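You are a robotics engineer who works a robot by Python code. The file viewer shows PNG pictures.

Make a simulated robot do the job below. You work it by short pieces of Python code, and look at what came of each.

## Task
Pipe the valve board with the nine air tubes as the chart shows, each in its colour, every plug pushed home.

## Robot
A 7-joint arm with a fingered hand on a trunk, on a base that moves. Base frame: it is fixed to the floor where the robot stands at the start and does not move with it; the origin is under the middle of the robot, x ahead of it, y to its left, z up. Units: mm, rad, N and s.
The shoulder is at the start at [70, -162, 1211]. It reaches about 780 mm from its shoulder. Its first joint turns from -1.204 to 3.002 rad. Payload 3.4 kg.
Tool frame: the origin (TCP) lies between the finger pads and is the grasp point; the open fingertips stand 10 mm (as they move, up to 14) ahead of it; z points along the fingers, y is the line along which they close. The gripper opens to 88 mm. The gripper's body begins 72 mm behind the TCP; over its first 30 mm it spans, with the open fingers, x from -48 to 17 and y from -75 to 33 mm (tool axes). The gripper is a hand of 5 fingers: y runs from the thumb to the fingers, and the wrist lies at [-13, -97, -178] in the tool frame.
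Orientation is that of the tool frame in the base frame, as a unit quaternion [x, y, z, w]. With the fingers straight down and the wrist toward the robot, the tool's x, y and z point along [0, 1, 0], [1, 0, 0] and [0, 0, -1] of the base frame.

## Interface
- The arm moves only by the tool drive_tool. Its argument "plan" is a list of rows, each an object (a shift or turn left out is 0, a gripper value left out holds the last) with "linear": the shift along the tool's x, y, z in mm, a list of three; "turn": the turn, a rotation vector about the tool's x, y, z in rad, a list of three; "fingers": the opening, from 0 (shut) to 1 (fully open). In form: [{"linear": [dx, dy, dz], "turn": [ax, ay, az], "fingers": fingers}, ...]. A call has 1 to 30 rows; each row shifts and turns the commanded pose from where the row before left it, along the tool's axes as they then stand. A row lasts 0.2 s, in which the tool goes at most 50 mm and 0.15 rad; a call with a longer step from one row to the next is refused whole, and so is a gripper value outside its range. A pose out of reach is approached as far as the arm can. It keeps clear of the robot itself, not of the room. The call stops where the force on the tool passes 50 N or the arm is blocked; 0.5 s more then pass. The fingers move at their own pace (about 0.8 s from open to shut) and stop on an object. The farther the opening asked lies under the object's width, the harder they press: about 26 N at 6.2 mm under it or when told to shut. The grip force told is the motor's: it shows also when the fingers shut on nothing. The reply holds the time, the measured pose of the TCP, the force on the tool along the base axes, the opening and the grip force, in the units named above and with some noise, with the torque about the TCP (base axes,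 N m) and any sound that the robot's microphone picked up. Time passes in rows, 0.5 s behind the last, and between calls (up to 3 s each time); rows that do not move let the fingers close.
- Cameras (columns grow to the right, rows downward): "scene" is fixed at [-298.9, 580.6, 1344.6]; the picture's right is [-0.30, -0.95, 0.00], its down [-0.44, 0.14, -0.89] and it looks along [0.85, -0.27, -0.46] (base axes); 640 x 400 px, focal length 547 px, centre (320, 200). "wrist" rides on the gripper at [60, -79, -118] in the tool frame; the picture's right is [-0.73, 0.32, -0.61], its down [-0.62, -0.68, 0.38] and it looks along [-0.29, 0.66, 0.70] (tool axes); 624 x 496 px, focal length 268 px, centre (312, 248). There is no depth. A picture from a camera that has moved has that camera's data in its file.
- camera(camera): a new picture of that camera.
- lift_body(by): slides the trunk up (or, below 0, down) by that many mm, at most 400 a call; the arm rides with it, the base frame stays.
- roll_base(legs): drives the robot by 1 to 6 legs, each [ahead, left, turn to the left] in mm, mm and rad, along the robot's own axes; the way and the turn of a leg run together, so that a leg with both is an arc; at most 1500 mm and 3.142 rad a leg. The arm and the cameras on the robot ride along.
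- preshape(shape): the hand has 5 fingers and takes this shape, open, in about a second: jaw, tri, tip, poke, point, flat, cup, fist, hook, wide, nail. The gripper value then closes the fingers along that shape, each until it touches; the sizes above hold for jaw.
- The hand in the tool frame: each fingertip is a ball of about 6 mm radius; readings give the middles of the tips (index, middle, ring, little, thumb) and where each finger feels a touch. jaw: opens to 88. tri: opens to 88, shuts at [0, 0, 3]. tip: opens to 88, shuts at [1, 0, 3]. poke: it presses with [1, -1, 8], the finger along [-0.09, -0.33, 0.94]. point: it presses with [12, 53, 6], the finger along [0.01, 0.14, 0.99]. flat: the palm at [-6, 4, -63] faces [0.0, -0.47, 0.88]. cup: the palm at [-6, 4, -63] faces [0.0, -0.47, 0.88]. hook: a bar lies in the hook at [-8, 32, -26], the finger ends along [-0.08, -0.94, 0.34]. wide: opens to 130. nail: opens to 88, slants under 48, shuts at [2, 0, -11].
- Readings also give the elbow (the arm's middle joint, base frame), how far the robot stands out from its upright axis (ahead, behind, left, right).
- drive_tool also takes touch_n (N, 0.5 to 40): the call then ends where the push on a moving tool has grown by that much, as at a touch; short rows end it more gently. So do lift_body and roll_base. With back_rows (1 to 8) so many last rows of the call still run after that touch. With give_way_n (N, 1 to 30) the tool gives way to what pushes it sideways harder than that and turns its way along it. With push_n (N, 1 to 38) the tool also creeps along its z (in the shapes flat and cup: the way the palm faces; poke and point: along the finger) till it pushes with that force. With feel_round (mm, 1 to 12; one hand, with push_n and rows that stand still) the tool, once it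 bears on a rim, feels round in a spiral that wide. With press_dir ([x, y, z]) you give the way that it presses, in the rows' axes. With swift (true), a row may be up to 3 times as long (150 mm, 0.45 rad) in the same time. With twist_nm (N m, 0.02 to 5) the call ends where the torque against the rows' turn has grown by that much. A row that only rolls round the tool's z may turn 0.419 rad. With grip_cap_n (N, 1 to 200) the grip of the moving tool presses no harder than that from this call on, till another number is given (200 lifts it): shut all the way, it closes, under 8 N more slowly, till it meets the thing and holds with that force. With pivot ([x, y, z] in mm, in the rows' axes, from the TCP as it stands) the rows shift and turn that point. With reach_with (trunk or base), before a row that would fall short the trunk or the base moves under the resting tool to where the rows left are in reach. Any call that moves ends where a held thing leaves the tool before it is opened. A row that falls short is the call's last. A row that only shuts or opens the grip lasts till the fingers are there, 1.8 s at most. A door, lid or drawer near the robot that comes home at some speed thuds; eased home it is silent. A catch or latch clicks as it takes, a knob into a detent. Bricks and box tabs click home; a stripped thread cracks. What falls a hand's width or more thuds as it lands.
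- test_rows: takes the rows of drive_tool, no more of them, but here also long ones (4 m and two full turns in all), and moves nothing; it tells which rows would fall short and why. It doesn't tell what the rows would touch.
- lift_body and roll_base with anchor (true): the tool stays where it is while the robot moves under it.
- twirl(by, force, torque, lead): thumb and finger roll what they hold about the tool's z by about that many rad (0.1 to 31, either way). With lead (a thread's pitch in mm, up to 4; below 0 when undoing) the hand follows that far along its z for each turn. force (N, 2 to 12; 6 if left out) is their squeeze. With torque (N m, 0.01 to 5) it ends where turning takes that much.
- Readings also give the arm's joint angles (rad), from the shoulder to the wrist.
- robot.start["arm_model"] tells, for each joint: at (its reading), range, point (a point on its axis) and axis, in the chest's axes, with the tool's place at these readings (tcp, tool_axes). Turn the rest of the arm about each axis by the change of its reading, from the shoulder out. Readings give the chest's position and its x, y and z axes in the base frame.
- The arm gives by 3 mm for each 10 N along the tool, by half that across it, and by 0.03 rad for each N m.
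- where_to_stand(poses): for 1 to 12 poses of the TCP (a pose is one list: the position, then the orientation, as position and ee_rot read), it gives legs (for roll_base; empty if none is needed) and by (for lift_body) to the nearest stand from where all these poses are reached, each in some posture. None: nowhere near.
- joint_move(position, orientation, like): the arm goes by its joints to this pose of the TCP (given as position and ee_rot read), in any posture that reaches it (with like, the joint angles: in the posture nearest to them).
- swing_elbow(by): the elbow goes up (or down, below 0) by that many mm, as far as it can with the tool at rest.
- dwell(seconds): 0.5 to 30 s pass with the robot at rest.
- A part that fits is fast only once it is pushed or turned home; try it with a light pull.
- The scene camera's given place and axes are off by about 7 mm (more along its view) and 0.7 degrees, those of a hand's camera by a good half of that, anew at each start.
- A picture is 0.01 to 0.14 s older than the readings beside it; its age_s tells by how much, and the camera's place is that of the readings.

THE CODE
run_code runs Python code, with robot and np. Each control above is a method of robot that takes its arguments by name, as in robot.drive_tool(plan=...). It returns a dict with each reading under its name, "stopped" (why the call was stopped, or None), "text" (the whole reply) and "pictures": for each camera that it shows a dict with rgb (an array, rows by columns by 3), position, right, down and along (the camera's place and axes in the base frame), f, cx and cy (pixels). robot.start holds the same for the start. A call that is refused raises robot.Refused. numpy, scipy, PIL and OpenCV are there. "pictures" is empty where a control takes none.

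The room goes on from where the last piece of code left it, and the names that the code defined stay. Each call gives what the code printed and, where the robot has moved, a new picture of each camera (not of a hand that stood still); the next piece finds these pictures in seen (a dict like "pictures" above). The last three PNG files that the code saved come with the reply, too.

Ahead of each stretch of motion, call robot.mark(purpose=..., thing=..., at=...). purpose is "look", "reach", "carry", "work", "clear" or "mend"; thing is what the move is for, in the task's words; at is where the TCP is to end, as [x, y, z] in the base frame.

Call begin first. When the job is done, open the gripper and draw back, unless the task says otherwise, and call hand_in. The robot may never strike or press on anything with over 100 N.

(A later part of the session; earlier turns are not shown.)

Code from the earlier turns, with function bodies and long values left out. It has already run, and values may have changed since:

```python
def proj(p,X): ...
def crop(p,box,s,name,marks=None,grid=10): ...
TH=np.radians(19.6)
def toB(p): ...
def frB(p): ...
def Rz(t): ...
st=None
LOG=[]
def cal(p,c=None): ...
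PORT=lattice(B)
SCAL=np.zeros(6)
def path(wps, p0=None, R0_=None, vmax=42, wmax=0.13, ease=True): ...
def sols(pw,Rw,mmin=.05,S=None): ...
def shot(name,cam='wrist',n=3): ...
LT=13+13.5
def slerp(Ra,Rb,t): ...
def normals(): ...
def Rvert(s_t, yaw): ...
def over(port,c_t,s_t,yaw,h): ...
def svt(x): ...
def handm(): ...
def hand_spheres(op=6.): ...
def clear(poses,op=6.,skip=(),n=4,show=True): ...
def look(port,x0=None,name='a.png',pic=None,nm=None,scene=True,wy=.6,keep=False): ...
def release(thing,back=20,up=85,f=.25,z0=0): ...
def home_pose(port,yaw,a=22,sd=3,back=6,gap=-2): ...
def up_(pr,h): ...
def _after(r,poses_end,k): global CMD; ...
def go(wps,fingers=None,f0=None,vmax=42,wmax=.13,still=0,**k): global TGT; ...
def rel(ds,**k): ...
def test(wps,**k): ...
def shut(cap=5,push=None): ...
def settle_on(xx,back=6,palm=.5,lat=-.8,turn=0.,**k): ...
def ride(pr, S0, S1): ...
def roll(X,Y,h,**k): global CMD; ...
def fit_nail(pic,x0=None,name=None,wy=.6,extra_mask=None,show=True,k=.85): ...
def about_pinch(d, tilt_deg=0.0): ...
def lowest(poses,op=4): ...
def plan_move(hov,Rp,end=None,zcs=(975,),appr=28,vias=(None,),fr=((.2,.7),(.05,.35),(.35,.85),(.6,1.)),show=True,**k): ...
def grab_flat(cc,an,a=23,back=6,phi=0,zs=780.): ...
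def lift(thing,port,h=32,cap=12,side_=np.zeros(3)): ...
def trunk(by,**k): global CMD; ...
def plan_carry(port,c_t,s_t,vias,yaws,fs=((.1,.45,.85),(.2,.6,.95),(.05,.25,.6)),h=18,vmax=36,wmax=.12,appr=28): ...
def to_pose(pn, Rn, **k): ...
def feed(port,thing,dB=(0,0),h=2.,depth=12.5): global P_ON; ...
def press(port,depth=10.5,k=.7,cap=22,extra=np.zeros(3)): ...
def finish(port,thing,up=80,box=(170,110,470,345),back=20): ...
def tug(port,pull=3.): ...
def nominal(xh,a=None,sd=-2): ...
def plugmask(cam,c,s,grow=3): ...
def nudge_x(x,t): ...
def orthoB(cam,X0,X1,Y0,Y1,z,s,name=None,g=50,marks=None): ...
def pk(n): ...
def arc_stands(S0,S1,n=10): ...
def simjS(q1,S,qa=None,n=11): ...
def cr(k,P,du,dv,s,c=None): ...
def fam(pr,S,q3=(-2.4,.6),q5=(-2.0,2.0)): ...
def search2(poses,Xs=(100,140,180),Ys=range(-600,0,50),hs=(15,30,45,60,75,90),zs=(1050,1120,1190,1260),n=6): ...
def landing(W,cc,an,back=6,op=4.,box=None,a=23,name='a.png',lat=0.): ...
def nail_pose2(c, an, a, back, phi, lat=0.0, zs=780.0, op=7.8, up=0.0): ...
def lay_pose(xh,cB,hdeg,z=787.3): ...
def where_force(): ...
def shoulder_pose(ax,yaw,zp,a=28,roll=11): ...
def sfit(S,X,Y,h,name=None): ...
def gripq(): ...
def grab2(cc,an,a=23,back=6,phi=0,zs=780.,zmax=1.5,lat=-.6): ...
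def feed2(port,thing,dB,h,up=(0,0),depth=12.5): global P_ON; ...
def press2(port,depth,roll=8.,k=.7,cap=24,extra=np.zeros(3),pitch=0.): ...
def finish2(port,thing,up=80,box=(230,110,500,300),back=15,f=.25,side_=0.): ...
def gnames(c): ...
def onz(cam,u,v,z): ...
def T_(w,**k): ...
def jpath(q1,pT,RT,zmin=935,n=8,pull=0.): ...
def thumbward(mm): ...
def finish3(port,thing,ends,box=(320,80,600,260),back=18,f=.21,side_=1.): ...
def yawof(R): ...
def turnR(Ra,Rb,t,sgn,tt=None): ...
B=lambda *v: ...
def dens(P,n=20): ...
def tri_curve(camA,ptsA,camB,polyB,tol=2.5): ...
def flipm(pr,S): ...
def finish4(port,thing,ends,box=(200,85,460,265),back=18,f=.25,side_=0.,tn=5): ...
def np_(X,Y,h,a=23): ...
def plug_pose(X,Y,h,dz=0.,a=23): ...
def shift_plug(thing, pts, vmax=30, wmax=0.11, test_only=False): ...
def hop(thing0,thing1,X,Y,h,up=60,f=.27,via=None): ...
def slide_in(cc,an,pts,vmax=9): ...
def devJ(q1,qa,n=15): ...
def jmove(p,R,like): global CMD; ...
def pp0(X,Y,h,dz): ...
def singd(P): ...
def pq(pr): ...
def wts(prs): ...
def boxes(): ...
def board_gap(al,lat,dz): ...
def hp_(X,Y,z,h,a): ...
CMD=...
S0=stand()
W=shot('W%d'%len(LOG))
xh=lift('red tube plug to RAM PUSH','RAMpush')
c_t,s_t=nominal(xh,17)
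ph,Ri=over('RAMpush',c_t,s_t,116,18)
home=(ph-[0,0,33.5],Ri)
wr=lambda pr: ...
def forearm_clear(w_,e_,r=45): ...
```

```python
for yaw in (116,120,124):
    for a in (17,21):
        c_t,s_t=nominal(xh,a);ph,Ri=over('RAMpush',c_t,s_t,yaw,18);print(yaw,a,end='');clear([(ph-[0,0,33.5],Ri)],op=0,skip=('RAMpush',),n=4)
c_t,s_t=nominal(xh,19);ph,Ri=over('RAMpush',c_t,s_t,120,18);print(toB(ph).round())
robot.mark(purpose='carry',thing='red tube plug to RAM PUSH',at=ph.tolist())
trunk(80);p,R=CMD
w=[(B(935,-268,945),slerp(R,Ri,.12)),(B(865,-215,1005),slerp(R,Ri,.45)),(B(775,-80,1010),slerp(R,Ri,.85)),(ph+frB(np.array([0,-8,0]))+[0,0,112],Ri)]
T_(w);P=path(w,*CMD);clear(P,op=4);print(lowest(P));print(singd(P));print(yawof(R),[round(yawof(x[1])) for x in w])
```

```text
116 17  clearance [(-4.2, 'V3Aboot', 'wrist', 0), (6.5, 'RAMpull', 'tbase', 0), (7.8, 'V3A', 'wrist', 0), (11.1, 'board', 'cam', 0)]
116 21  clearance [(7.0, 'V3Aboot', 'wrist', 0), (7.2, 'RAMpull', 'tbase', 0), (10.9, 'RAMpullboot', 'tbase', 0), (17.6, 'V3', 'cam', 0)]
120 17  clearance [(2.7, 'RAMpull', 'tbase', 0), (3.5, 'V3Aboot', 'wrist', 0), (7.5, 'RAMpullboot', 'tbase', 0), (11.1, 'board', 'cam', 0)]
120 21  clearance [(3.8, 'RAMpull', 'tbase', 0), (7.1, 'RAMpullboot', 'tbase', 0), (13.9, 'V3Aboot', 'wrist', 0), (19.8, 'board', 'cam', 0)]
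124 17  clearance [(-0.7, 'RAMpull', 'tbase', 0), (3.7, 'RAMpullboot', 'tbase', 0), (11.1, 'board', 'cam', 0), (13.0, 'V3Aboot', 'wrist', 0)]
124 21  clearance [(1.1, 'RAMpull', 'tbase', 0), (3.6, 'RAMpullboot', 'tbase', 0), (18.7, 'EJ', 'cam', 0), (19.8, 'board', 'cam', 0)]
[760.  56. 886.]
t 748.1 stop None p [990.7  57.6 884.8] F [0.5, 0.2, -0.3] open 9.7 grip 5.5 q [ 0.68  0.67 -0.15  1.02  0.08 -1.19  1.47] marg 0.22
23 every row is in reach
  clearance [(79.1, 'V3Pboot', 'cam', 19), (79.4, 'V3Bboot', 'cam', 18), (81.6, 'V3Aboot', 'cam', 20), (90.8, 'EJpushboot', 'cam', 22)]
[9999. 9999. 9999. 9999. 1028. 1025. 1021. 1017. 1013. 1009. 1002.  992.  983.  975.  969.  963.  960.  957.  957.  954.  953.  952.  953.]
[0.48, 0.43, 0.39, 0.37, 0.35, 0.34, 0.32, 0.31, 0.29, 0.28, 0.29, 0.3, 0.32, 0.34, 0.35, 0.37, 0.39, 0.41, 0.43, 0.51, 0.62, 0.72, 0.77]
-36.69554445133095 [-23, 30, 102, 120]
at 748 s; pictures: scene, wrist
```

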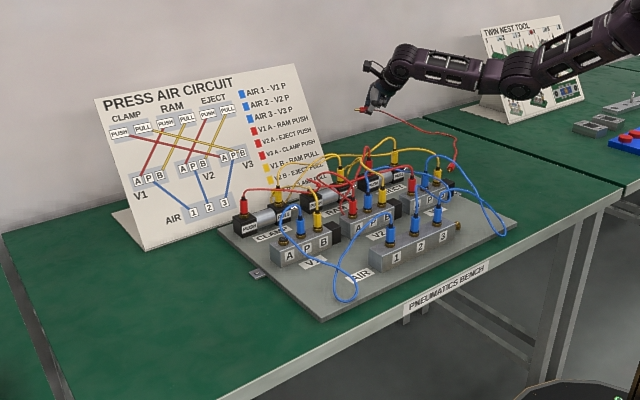

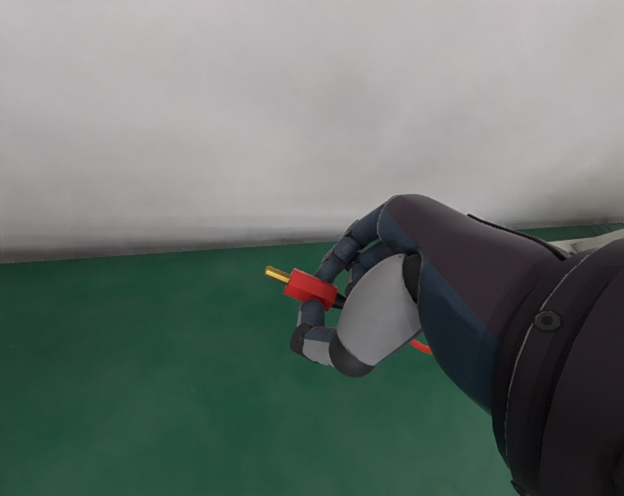

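```python
w=[(B(935,-268,945),slerp(R,Ri,.12)),(B(865,-215,1005),slerp(R,Ri,.45)),(B(785,-85,1012),slerp(R,Ri,.85)),(B(764,5,1005),Ri)]
if T_(w):
    go(w,fingers=0);normals()
    W=shot('W%d'%len(LOG));S=shot('S%d'%len(LOG),'scene',6);xh=fit_nail(W,xh,name='a.png');crop(S,(260,70,520,250),4,'b.png')
```

```text
23 every row is in reach
t 753.6 stop None p [ 716.8  262.2 1005.1] F [-0.8, 1.1, -0.3] open 8.8 grip 5.6 q [ 1.09  0.84 -1.32  1.58  0.05 -0.39 -0.08] marg 0.93
  err [-1.3  1.2  0.1] [ 2. -6. -9.] elbow [ 637. -420. 1109.] 
   index centre [  2.5   9.5 -11. ] z 1006.6 touch-centre (tool) [ 0.1 -4.5  0.6] elev -5.0
   thumb centre [  3.3 -14.5 -11.3] z 1005.1 touch-centre (tool) [-1.3  5.2  0.9] elev 12.0
held c [ 8.5 -1.2 -9.9] a 19.2 side 2.7 roll 16.0 ahead 5.7 off [-0.7  0.6] cost [np.float64(15.9), np.float64(16.7), np.float64(16.8)] tips [[33.5, 0.0, -1.2], [33.6, -0.6, -1.7], [33.7, -0.6, -1.8]]
   ray correction 0.9
at 754 s; pictures: scene, wrist, a.png, b.png
```

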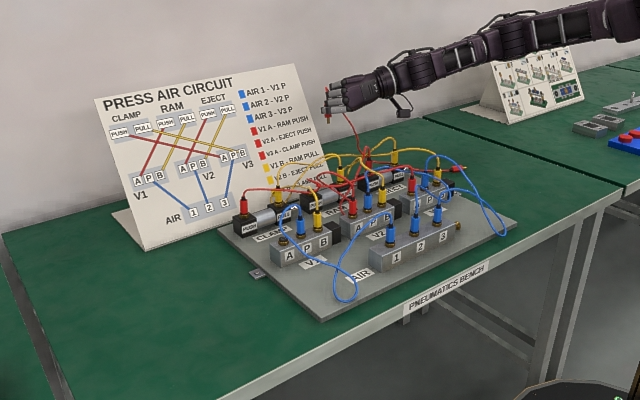

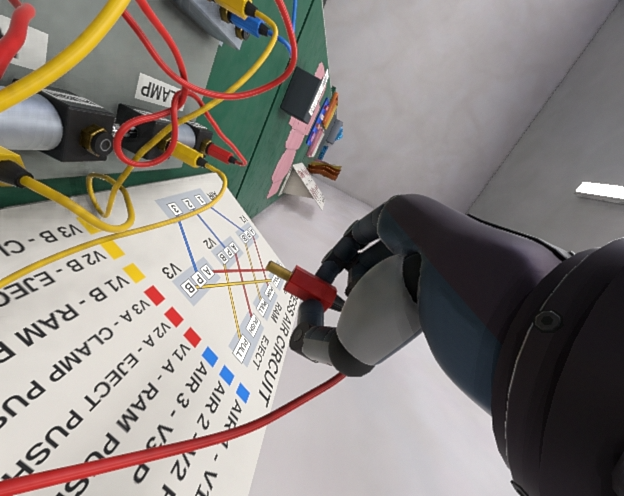

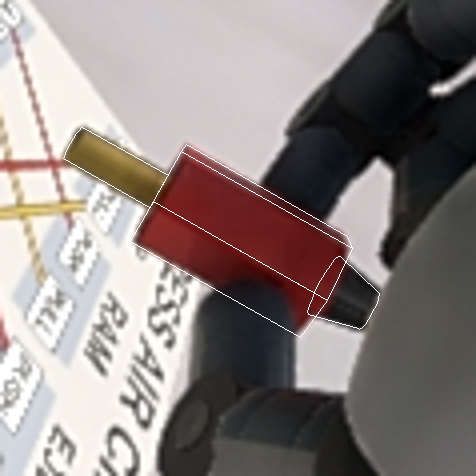

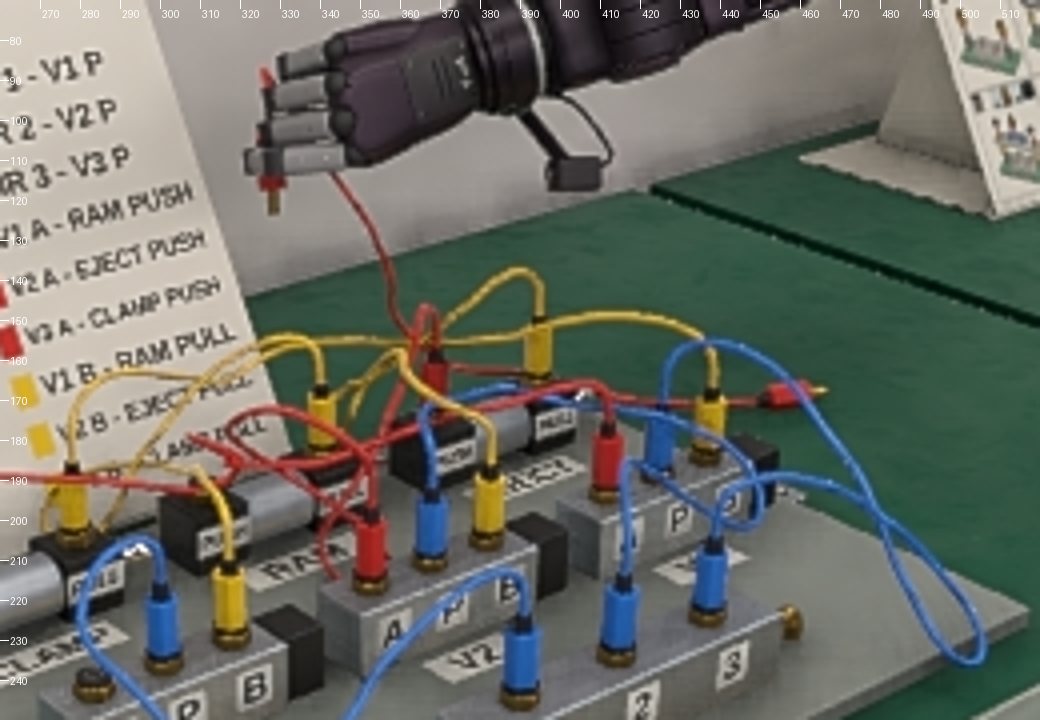

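```python
cam=cal(W);SC=cal(S,SCAL)
print(proj(cam,PORT['RAMpush']),proj(SC,PORT['RAMpush']))
crop(W,(40,60,260,240),5,'a.png');crop(S,(285,150,375,220),11,'b.png')
```

```text
[102.96 146.07] [310.65 190.4 ]
at 754 s; pictures: a.png, b.png
```

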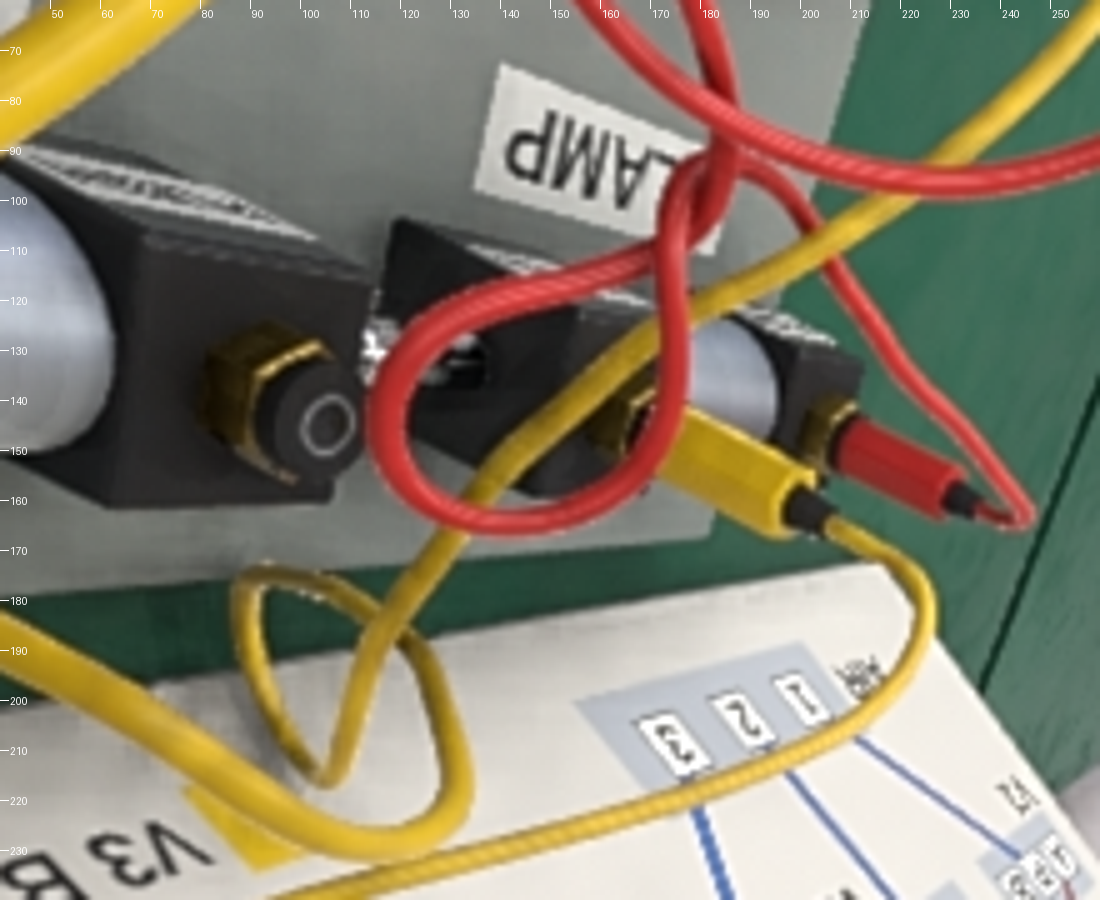

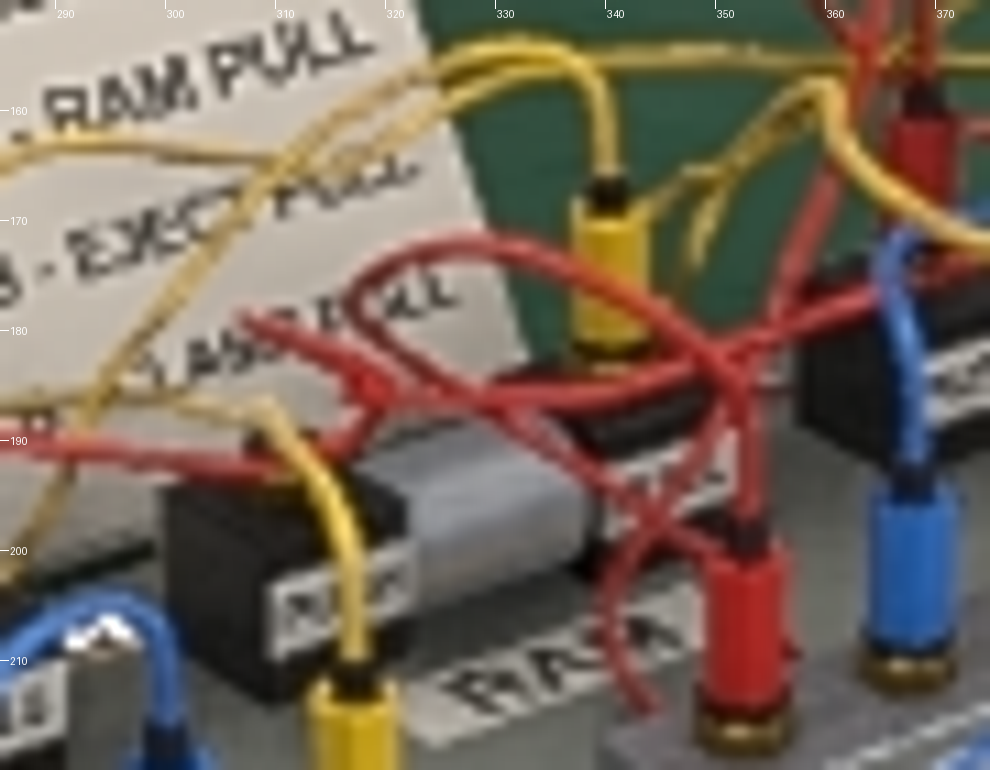

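```python
_=tri_curve(cam,[(170,111),(145,116),(126,123),(117,143),(126,159),(145,164),(163,158),(174,140),(174,115),(176,98),(184,96),(184,80)],SC,[(330,186.5),(320,185),(314,181.5),(307,178.7)],tol=4)
print()
_=tri_curve(cam,[(200,89),(230,96),(258,91),(280,75),(295,45),(170,72),(150,50)],SC,[(352,182),(343,177),(330,172),(321,174),(317,178),(322,183),(332,189),(343,196)],tol=4)
print()
_=tri_curve(cam,[(240,80),(210,105),(180,123),(150,143),(130,167),(115,190)],SC,[(316,200),(313,192),(309,187),(298,186),(285,187),(275,190)],tol=4)
c_t,s_t=nominal(xh,19);ph,Ri=over('RAMpush',c_t,s_t,120,18)
Hs,Hr,Hn=hand_spheres(0)
for n_,x,r_ in zip(Hn,(ph-[0,0,33.5]+Hs@Ri.T)@Rz(TH),Hr):print(n_,x.round(),r_)
```

```text
(170, 111) [([711.0, 57.0, 869.0], np.float64(0.3), [319.0, 184.0])]
(145, 116) [([719.0, 46.0, 861.0], np.float64(0.4), [320.0, 185.0])]
(126, 123) [([727.0, 39.0, 856.0], np.float64(0.2), [321.0, 185.0])]
(117, 143) [([741.0, 38.0, 854.0], np.float64(0.3), [317.0, 183.0])]
(126, 159) [([750.0, 43.0, 858.0], np.float64(0.1), [313.0, 181.0])]
(145, 164) [([751.0, 53.0, 864.0], np.float64(0.1), [309.0, 179.0])]
(163, 158) [([743.0, 61.0, 870.0], np.float64(0.2), [308.0, 179.0])]
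(174, 140) [([728.0, 63.0, 873.0], np.float64(0.3), [311.0, 180.0])]
(174, 115) [([712.0, 59.0, 871.0], np.float64(0.1), [317.0, 183.0])]
(176, 98) [([702.0, 57.0, 871.0], np.float64(0.4), [322.0, 185.0])]
(184, 96) [([699.0, 61.0, 873.0], np.float64(0.3), [320.0, 185.0])]
(184, 80) [([690.0, 56.0, 873.0], np.float64(0.0), [326.0, 186.0])]

(200, 89) [([689.0, 35.0, 895.0], np.float64(0.5), [334.0, 174.0]), ([690.0, 63.0, 881.0], np.float64(0.0), [322.0, 183.0])]
(230, 96) [([685.0, 56.0, 903.0], np.float64(0.0), [327.0, 173.0]), ([685.0, 76.0, 895.0], np.float64(0.3), [318.0, 180.0])]
(258, 91) [([673.0, 79.0, 911.0], np.float64(0.0), [321.0, 174.0])]
(280, 75) [([657.0, 84.0, 920.0], np.float64(0.0), [324.0, 173.0]), ([655.0, 101.0, 915.0], np.float64(0.1), [317.0, 178.0])]
(295, 45) [([639.0, 76.0, 924.0], np.float64(0.2), [333.0, 173.0]), ([632.0, 107.0, 916.0], np.float64(0.4), [322.0, 183.0])]
(170, 72) [([688.0, 21.0, 886.0], np.float64(0.1), [340.0, 176.0]), ([689.0, 48.0, 869.0], np.float64(0.5), [328.0, 187.0])]
(150, 50) [([684.0, 12.0, 880.0], np.float64(0.1), [345.0, 178.0]), ([684.0, 39.0, 861.0], np.float64(0.3), [334.0, 190.0])]

(240, 80) [([671.0, 104.0, 887.0], np.float64(0.0), [311.0, 190.0])]
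(210, 105) [([697.0, 90.0, 877.0], np.float64(0.1), [309.0, 187.0])]
(180, 123) [([718.0, 77.0, 866.0], np.float64(0.1), [308.0, 187.0])]
(150, 143) [([739.0, 67.0, 856.0], np.float64(0.1), [307.0, 187.0])]
(130, 167) [([762.0, 64.0, 847.0], np.float64(0.3), [301.0, 186.0])]
(115, 190) [([785.0, 66.0, 839.0], np.float64(0.0), [295.0, 186.0])]
itip [746.  58. 855.] 6.3
iDIP [737.  71. 856.] 7.3
iPIP [716.  75. 861.] 8.0
iprox [703.  61. 864.] 8.0
iMCP [690.  46. 867.] 11.0
ttip [757.  39. 855.] 6.5
tIP [761.  21. 857.] 8.3
tMP [746.   5. 867.] 11.0
tbase [731. -10. 874.] 16.0
thenar [713. -30. 886.] 22.0
mDIP [738.  43. 870.] 7.0
mPIP [731.  64. 869.] 8.0
rPIP [731.  61. 885.] 8.0
lPIP [730.  57. 901.] 7.5
lMCP [703.  44. 913.] 10.0
palm1 [692.  16. 886.] 24.0
palm2 [696.  17. 906.] 23.0
palm3 [687. -28. 901.] 32.0
cuff [678. -68. 911.] 38.0
wrist [ 667. -112.  920.] 48.0
cam [683. -84. 832.] 24.0
at 754 s; pictures: none, as the robot has not moved
```

```python
s_t=svt([0,0,0,np.radians(19),np.radians(1)]);Ri=Rvert(s_t,119);tipt=xh[:3]+svt(xh)*LT
def at_tip(dX,dY,h,R_=None,port='RAMpush'):
    R_=Ri if R_ is None else R_
    return PORT[port]+frB(np.array([dX,dY,0.]))+[0,0,h]-R_@tipt,R_
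w=[at_tip(15,-12,105),at_tip(16,0,70),at_tip(16,0,36)]
print([toB(x[0]).round() for x in w]);T_(w)
go(w[:2],fingers=0)
go(w[2:],fingers=0,touch_n=5.);normals()
H=look('RAMpush',xh);xh=H['x'];S=shot('S%d'%len(LOG),'scene',6);crop(S,(260,90,520,250),4,'b.png')
```

```text
[array([776.,  42., 974.]), array([777.,  54., 939.]), array([777.,  54., 905.])]
4 every row is in reach
t 755.1 stop None p [712.7 312.3 936.2] F [-0.3, -0.4, -0.5] open 9.0 grip 5.4 q [ 1.01  0.6  -1.27  1.19 -0.07 -0.25 -0.1 ] marg 1.0
  err [-0.9  0.7 -2.5] [2. 0. 3.] elbow [ 613. -353. 1070.] 
t 757.0 stop None p [713.  309.9 904.3] F [-0.5, 0.9, 0.1] open 9.5 grip 5.9 q [ 0.92  0.54 -1.16  1.09 -0.18 -0.18 -0.11] marg 0.94
  err [-0.6 -1.7 -0.4] [1. 3. 3.] elbow [ 597. -350. 1046.] 
   index centre [  3.1   9.  -10.9] z 904.8 touch-centre (tool) [ 0.  -4.4  0.5] elev -1.0
   thumb centre [  3.2 -14.6 -12. ] z 905.4 touch-centre (tool) [-0.3  6.   1.2] elev -2.0
held c [ 6.6  2.9 -3.5] a 17.5 side 4.3 roll 4.0 ahead 6.1 off [-4.9 -6.5] cost [np.float64(23.2), np.float64(23.2), np.float64(23.3)] tips [[31.8, 4.9, 4.5], [31.7, 5.0, 4.7], [31.9, 4.5, 4.1]]
   ray correction -6.3
port shift [ 0.3  1.1 -1.3] ['CLpull', 'RAMpush', 'RAMpull'] cost 20.1
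tip-port (bench) [14.1 -1.7 35.9] axis [-0.05  0.04 -1.  ] tilt 3.8
at 757 s; pictures: scene, wrist, a.png, b.png
```

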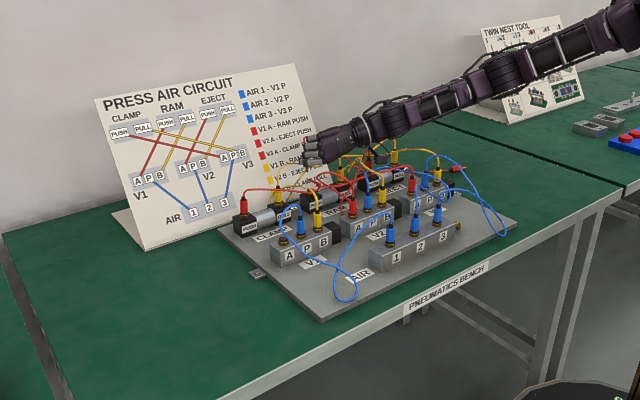

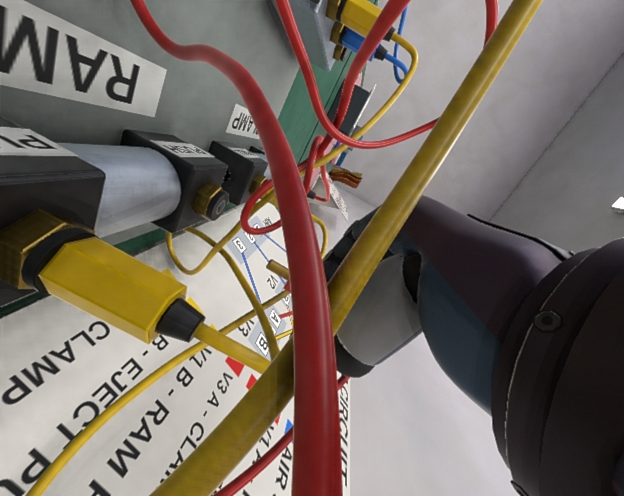

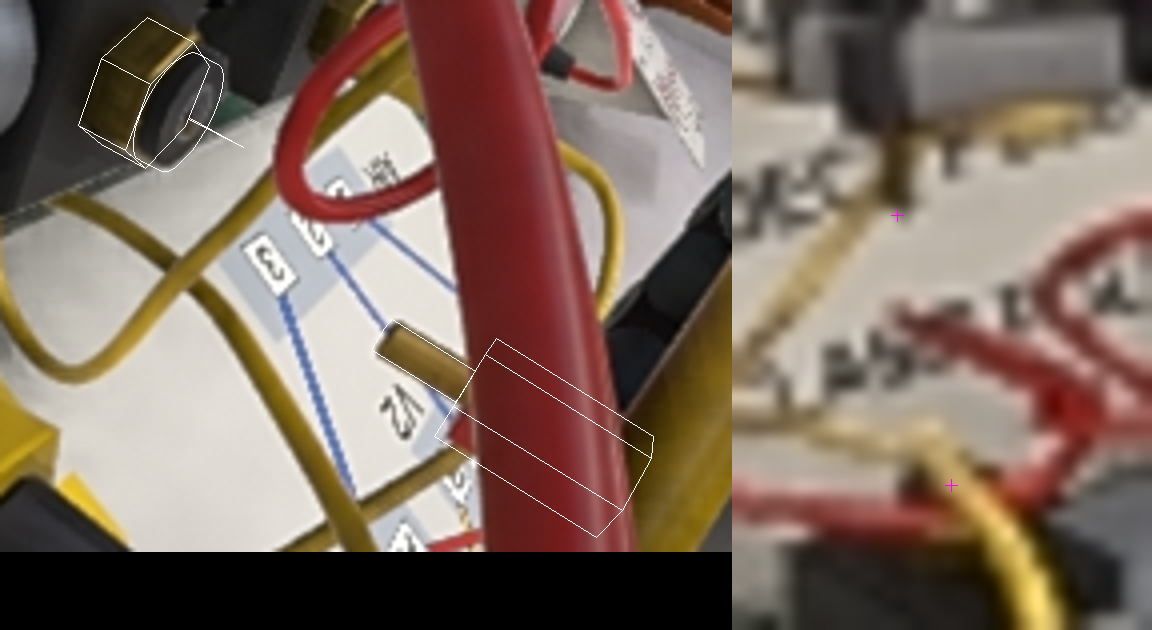

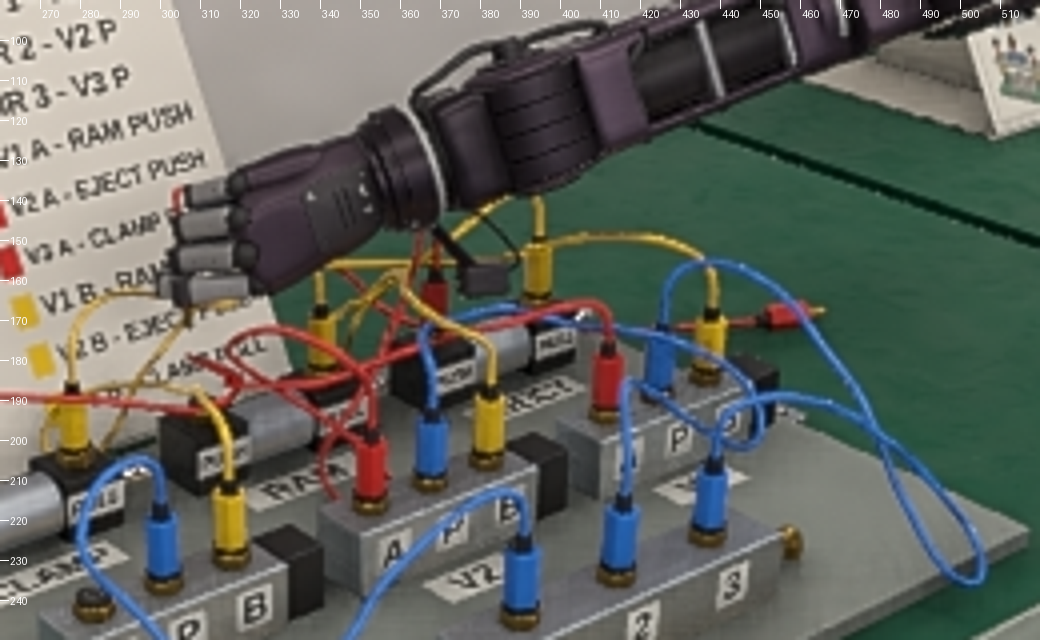

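```python
xh=np.array([8.5,-1.2,-9.9,np.radians(19.2),np.radians(2.7),np.radians(16)]);print(xh[:3]+svt(xh)*LT,tipt)
go([at_tip(16,1,4)],fingers=0,touch_n=5.);normals()
H=look('RAMpush',xh,keep=True);S=shot('S%d'%len(LOG),'scene',6);crop(S,(260,110,420,230),6,'b.png')
```

```text
[33.5   0.05 -1.19] [33.15  0.49 -0.52]
t 759.0 stop None p [713.  310.5 874.4] F [-0.4, -0.6, -0.6] open 9.5 grip 6.2 q [ 0.83  0.46 -1.03  0.97 -0.28 -0.1  -0.14] marg 0.86
  err [-0.2 -2.   1.7] [-0. -0. -5.] elbow [ 578. -336. 1025.] 
   index centre [  3.1   9.  -10.9] z 874.9 touch-centre (tool) [ 0.  -4.2  0. ] elev 1.0
   thumb centre [  3.2 -14.6 -12. ] z 875.5 touch-centre (tool) [-0.9  5.9  0.4] elev 6.0
port shift [-0.9 -0.8  0.7] ['CLpull', 'RAMpush', 'RAMpull'] cost 16.1
tip-port (bench) [15.5 -0.8  4.9] axis [-0.01  0.03 -1.  ] tilt 1.7
at 759 s; pictures: scene, wrist, a.png, b.png
```

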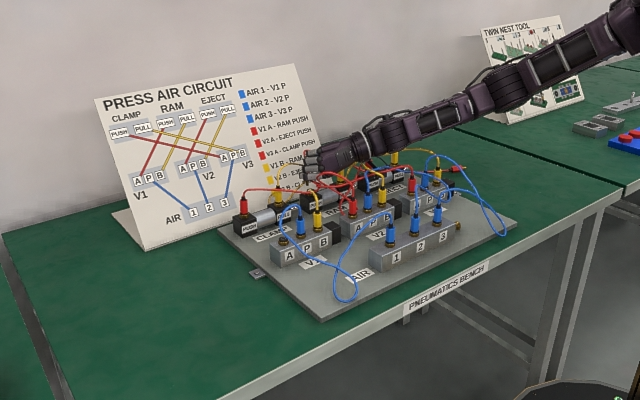

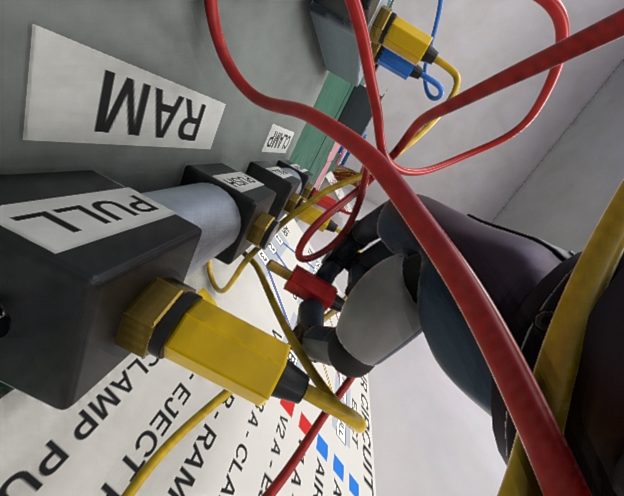

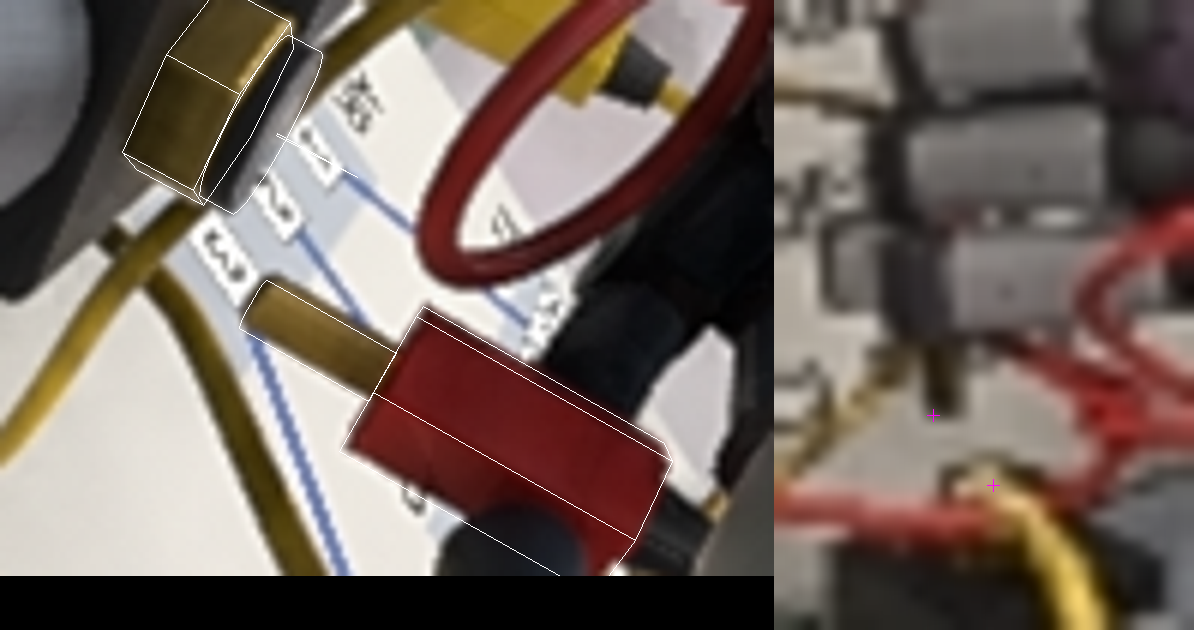

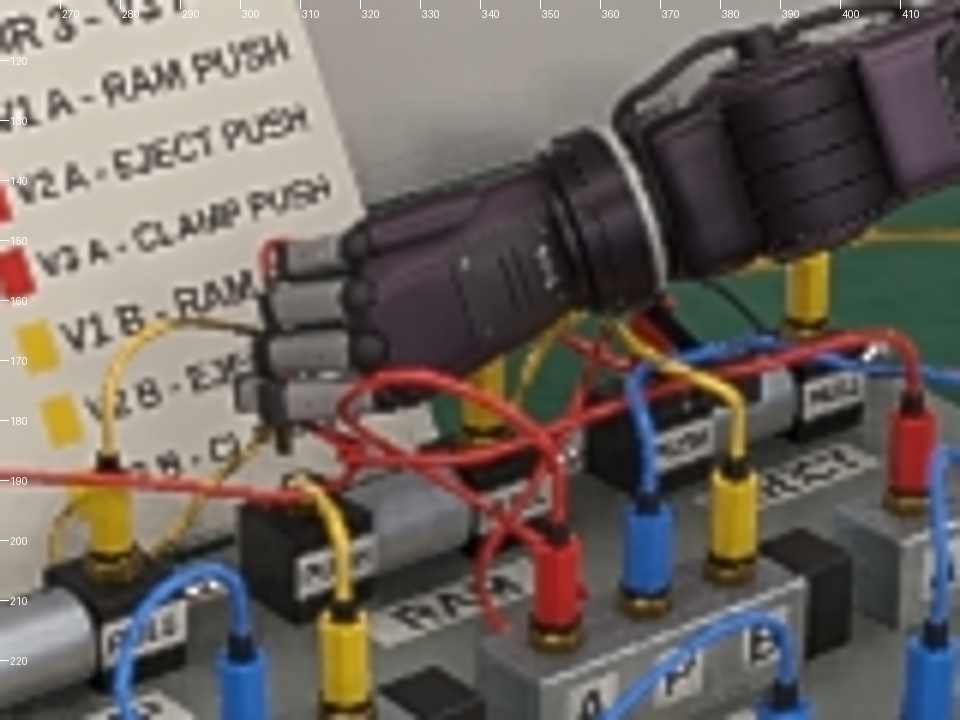

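```python
d=H['P']+[0,0,1.8]-H['tip'];print(toB(d).round(1))
rel([[d[0]*.1,d[1]*.1,d[2]],d*[.55,.55,1],d],touch_n=5.,fingers=0);normals()
H=look('RAMpush',xh,keep=True)
```

```text
[-15.5   0.8  -3.1]
t 760.1 stop None p [699.3 308.4 871. ] F [0.1, 0.0, 0.5] open 9.5 grip 4.8 q [ 0.81  0.45 -1.02  1.02 -0.29 -0.14 -0.14] marg 0.85
  moved [-13.7  -2.1  -3.4] asked [-14.9  -4.4  -3.1]  [3.1, 9.0, -10.9] [3.2, -14.6, -12.0] 
   index centre [  3.1   9.  -10.9] z 871.5 touch-centre (tool) [-0.6 -4.4  0.5] elev 6.0
   thumb centre [  3.2 -14.6 -12. ] z 872.1 touch-centre (tool) [-0.3  5.8  0.6] elev -0.0
port shift [-1.2  0.2  0.2] ['CLpull', 'RAMpush', 'RAMpull'] cost 13.1
tip-port (bench) [2.3 0.9 2. ] axis [-0.01  0.03 -1.  ] tilt 1.7
at 760 s; pictures: scene, wrist, a.png
```

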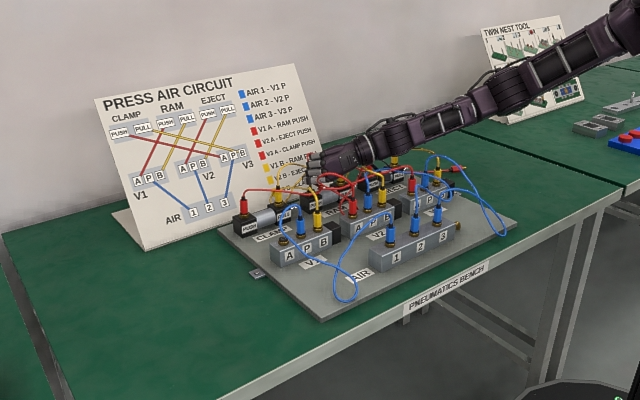

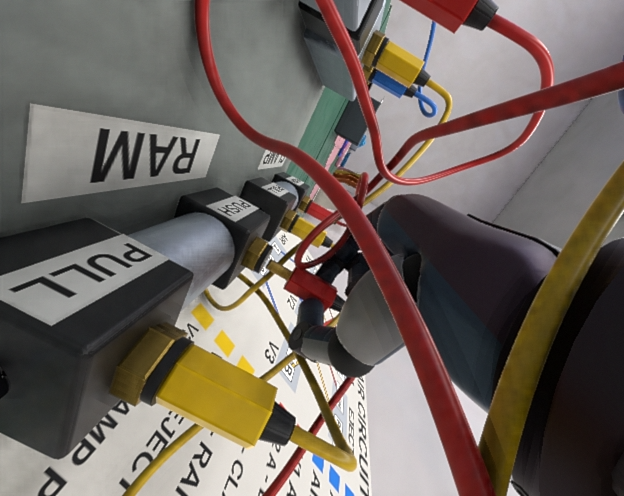

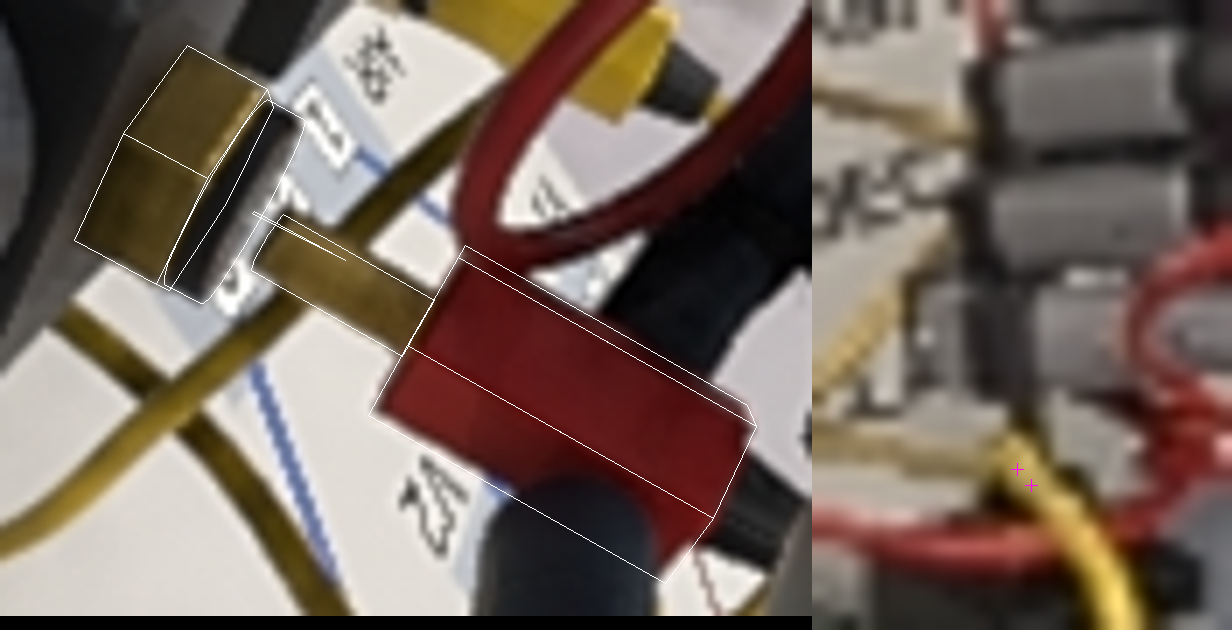

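```python
feed2('RAMpush','red tube plug into RAM PUSH',(-1.9,-0.1),2.0,up=(-.3,.6))
```

```text
t 761.8 stop None p [697.9 308.6 859.6] F [0.3, 0.2, 6.3] open 8.2 grip 12.4 q [ 0.78  0.41 -0.96  0.96 -0.34 -0.09 -0.16] marg 0.81
  moved [ -1.4   0.2 -11.4] asked [ -2.2  -0.3 -14.5]  [3.4, 7.9, -11.1] [0.5, -13.6, -13.0] 
   index centre [  3.4   7.9 -11.1] z 859.9 touch-centre (tool) [ 0.2 -2.4 -0.2] elev -2.0
   thumb centre [  0.5 -13.6 -13. ] z 863.5 touch-centre (tool) [0.8 5.1 2.2] elev -16.0
  drift [  0.8   0.5 -11.4]
at 762 s; pictures: scene, wrist, a.png
```

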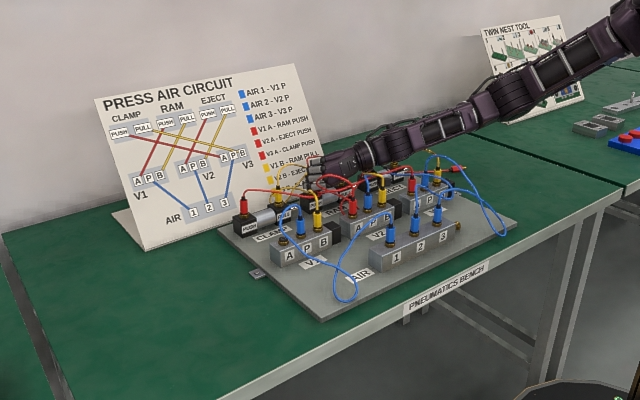

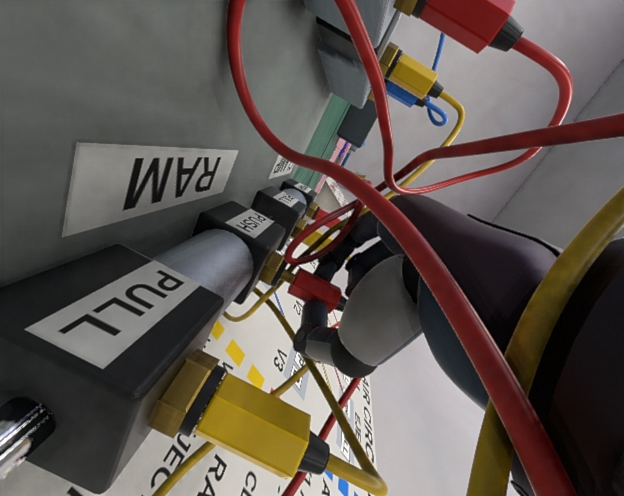

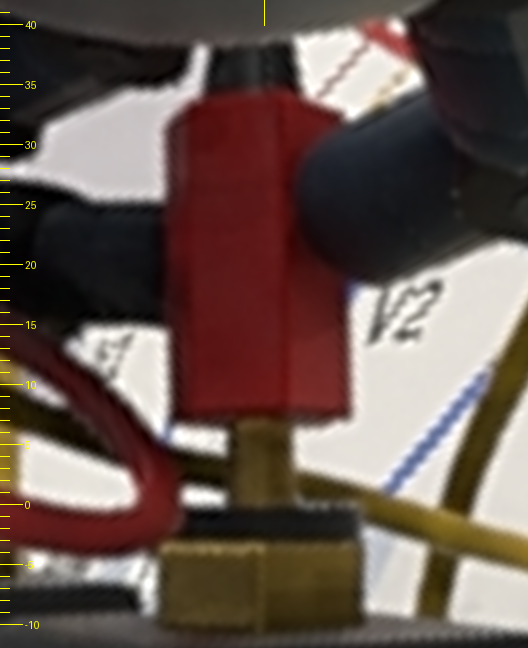

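```python
press2('RAMpush',12.8,roll=7,k=0,extra=thumbward(1.8),cap=200,pitch=4)
```

```text
clearance [(-0.1, 'RAMpull', 'tbase', 0), (5.7, 'RAMpullboot', 'tbase', 0), (10.7, 'V3Aboot', 'wrist', 0)]
t 763.0 stop None p [696.4 307.8 852.7] F [0.2, 1.0, 19.5] open 6.7 grip 25.9 q [ 0.76  0.39 -0.9   0.87 -0.3   0.04 -0.12] marg 0.79
  heard None
   index centre [  2.8   6.8 -11.5] z 855.3 touch-centre (tool) [-0.8 -1.1  0.7] elev 13.0
   thumb centre [ -3.7 -10.2 -13.2] z 860.0 touch-centre (tool) [1.1 3.5 0.1] elev -10.0
at 763 s; pictures: scene, wrist, a.png
```

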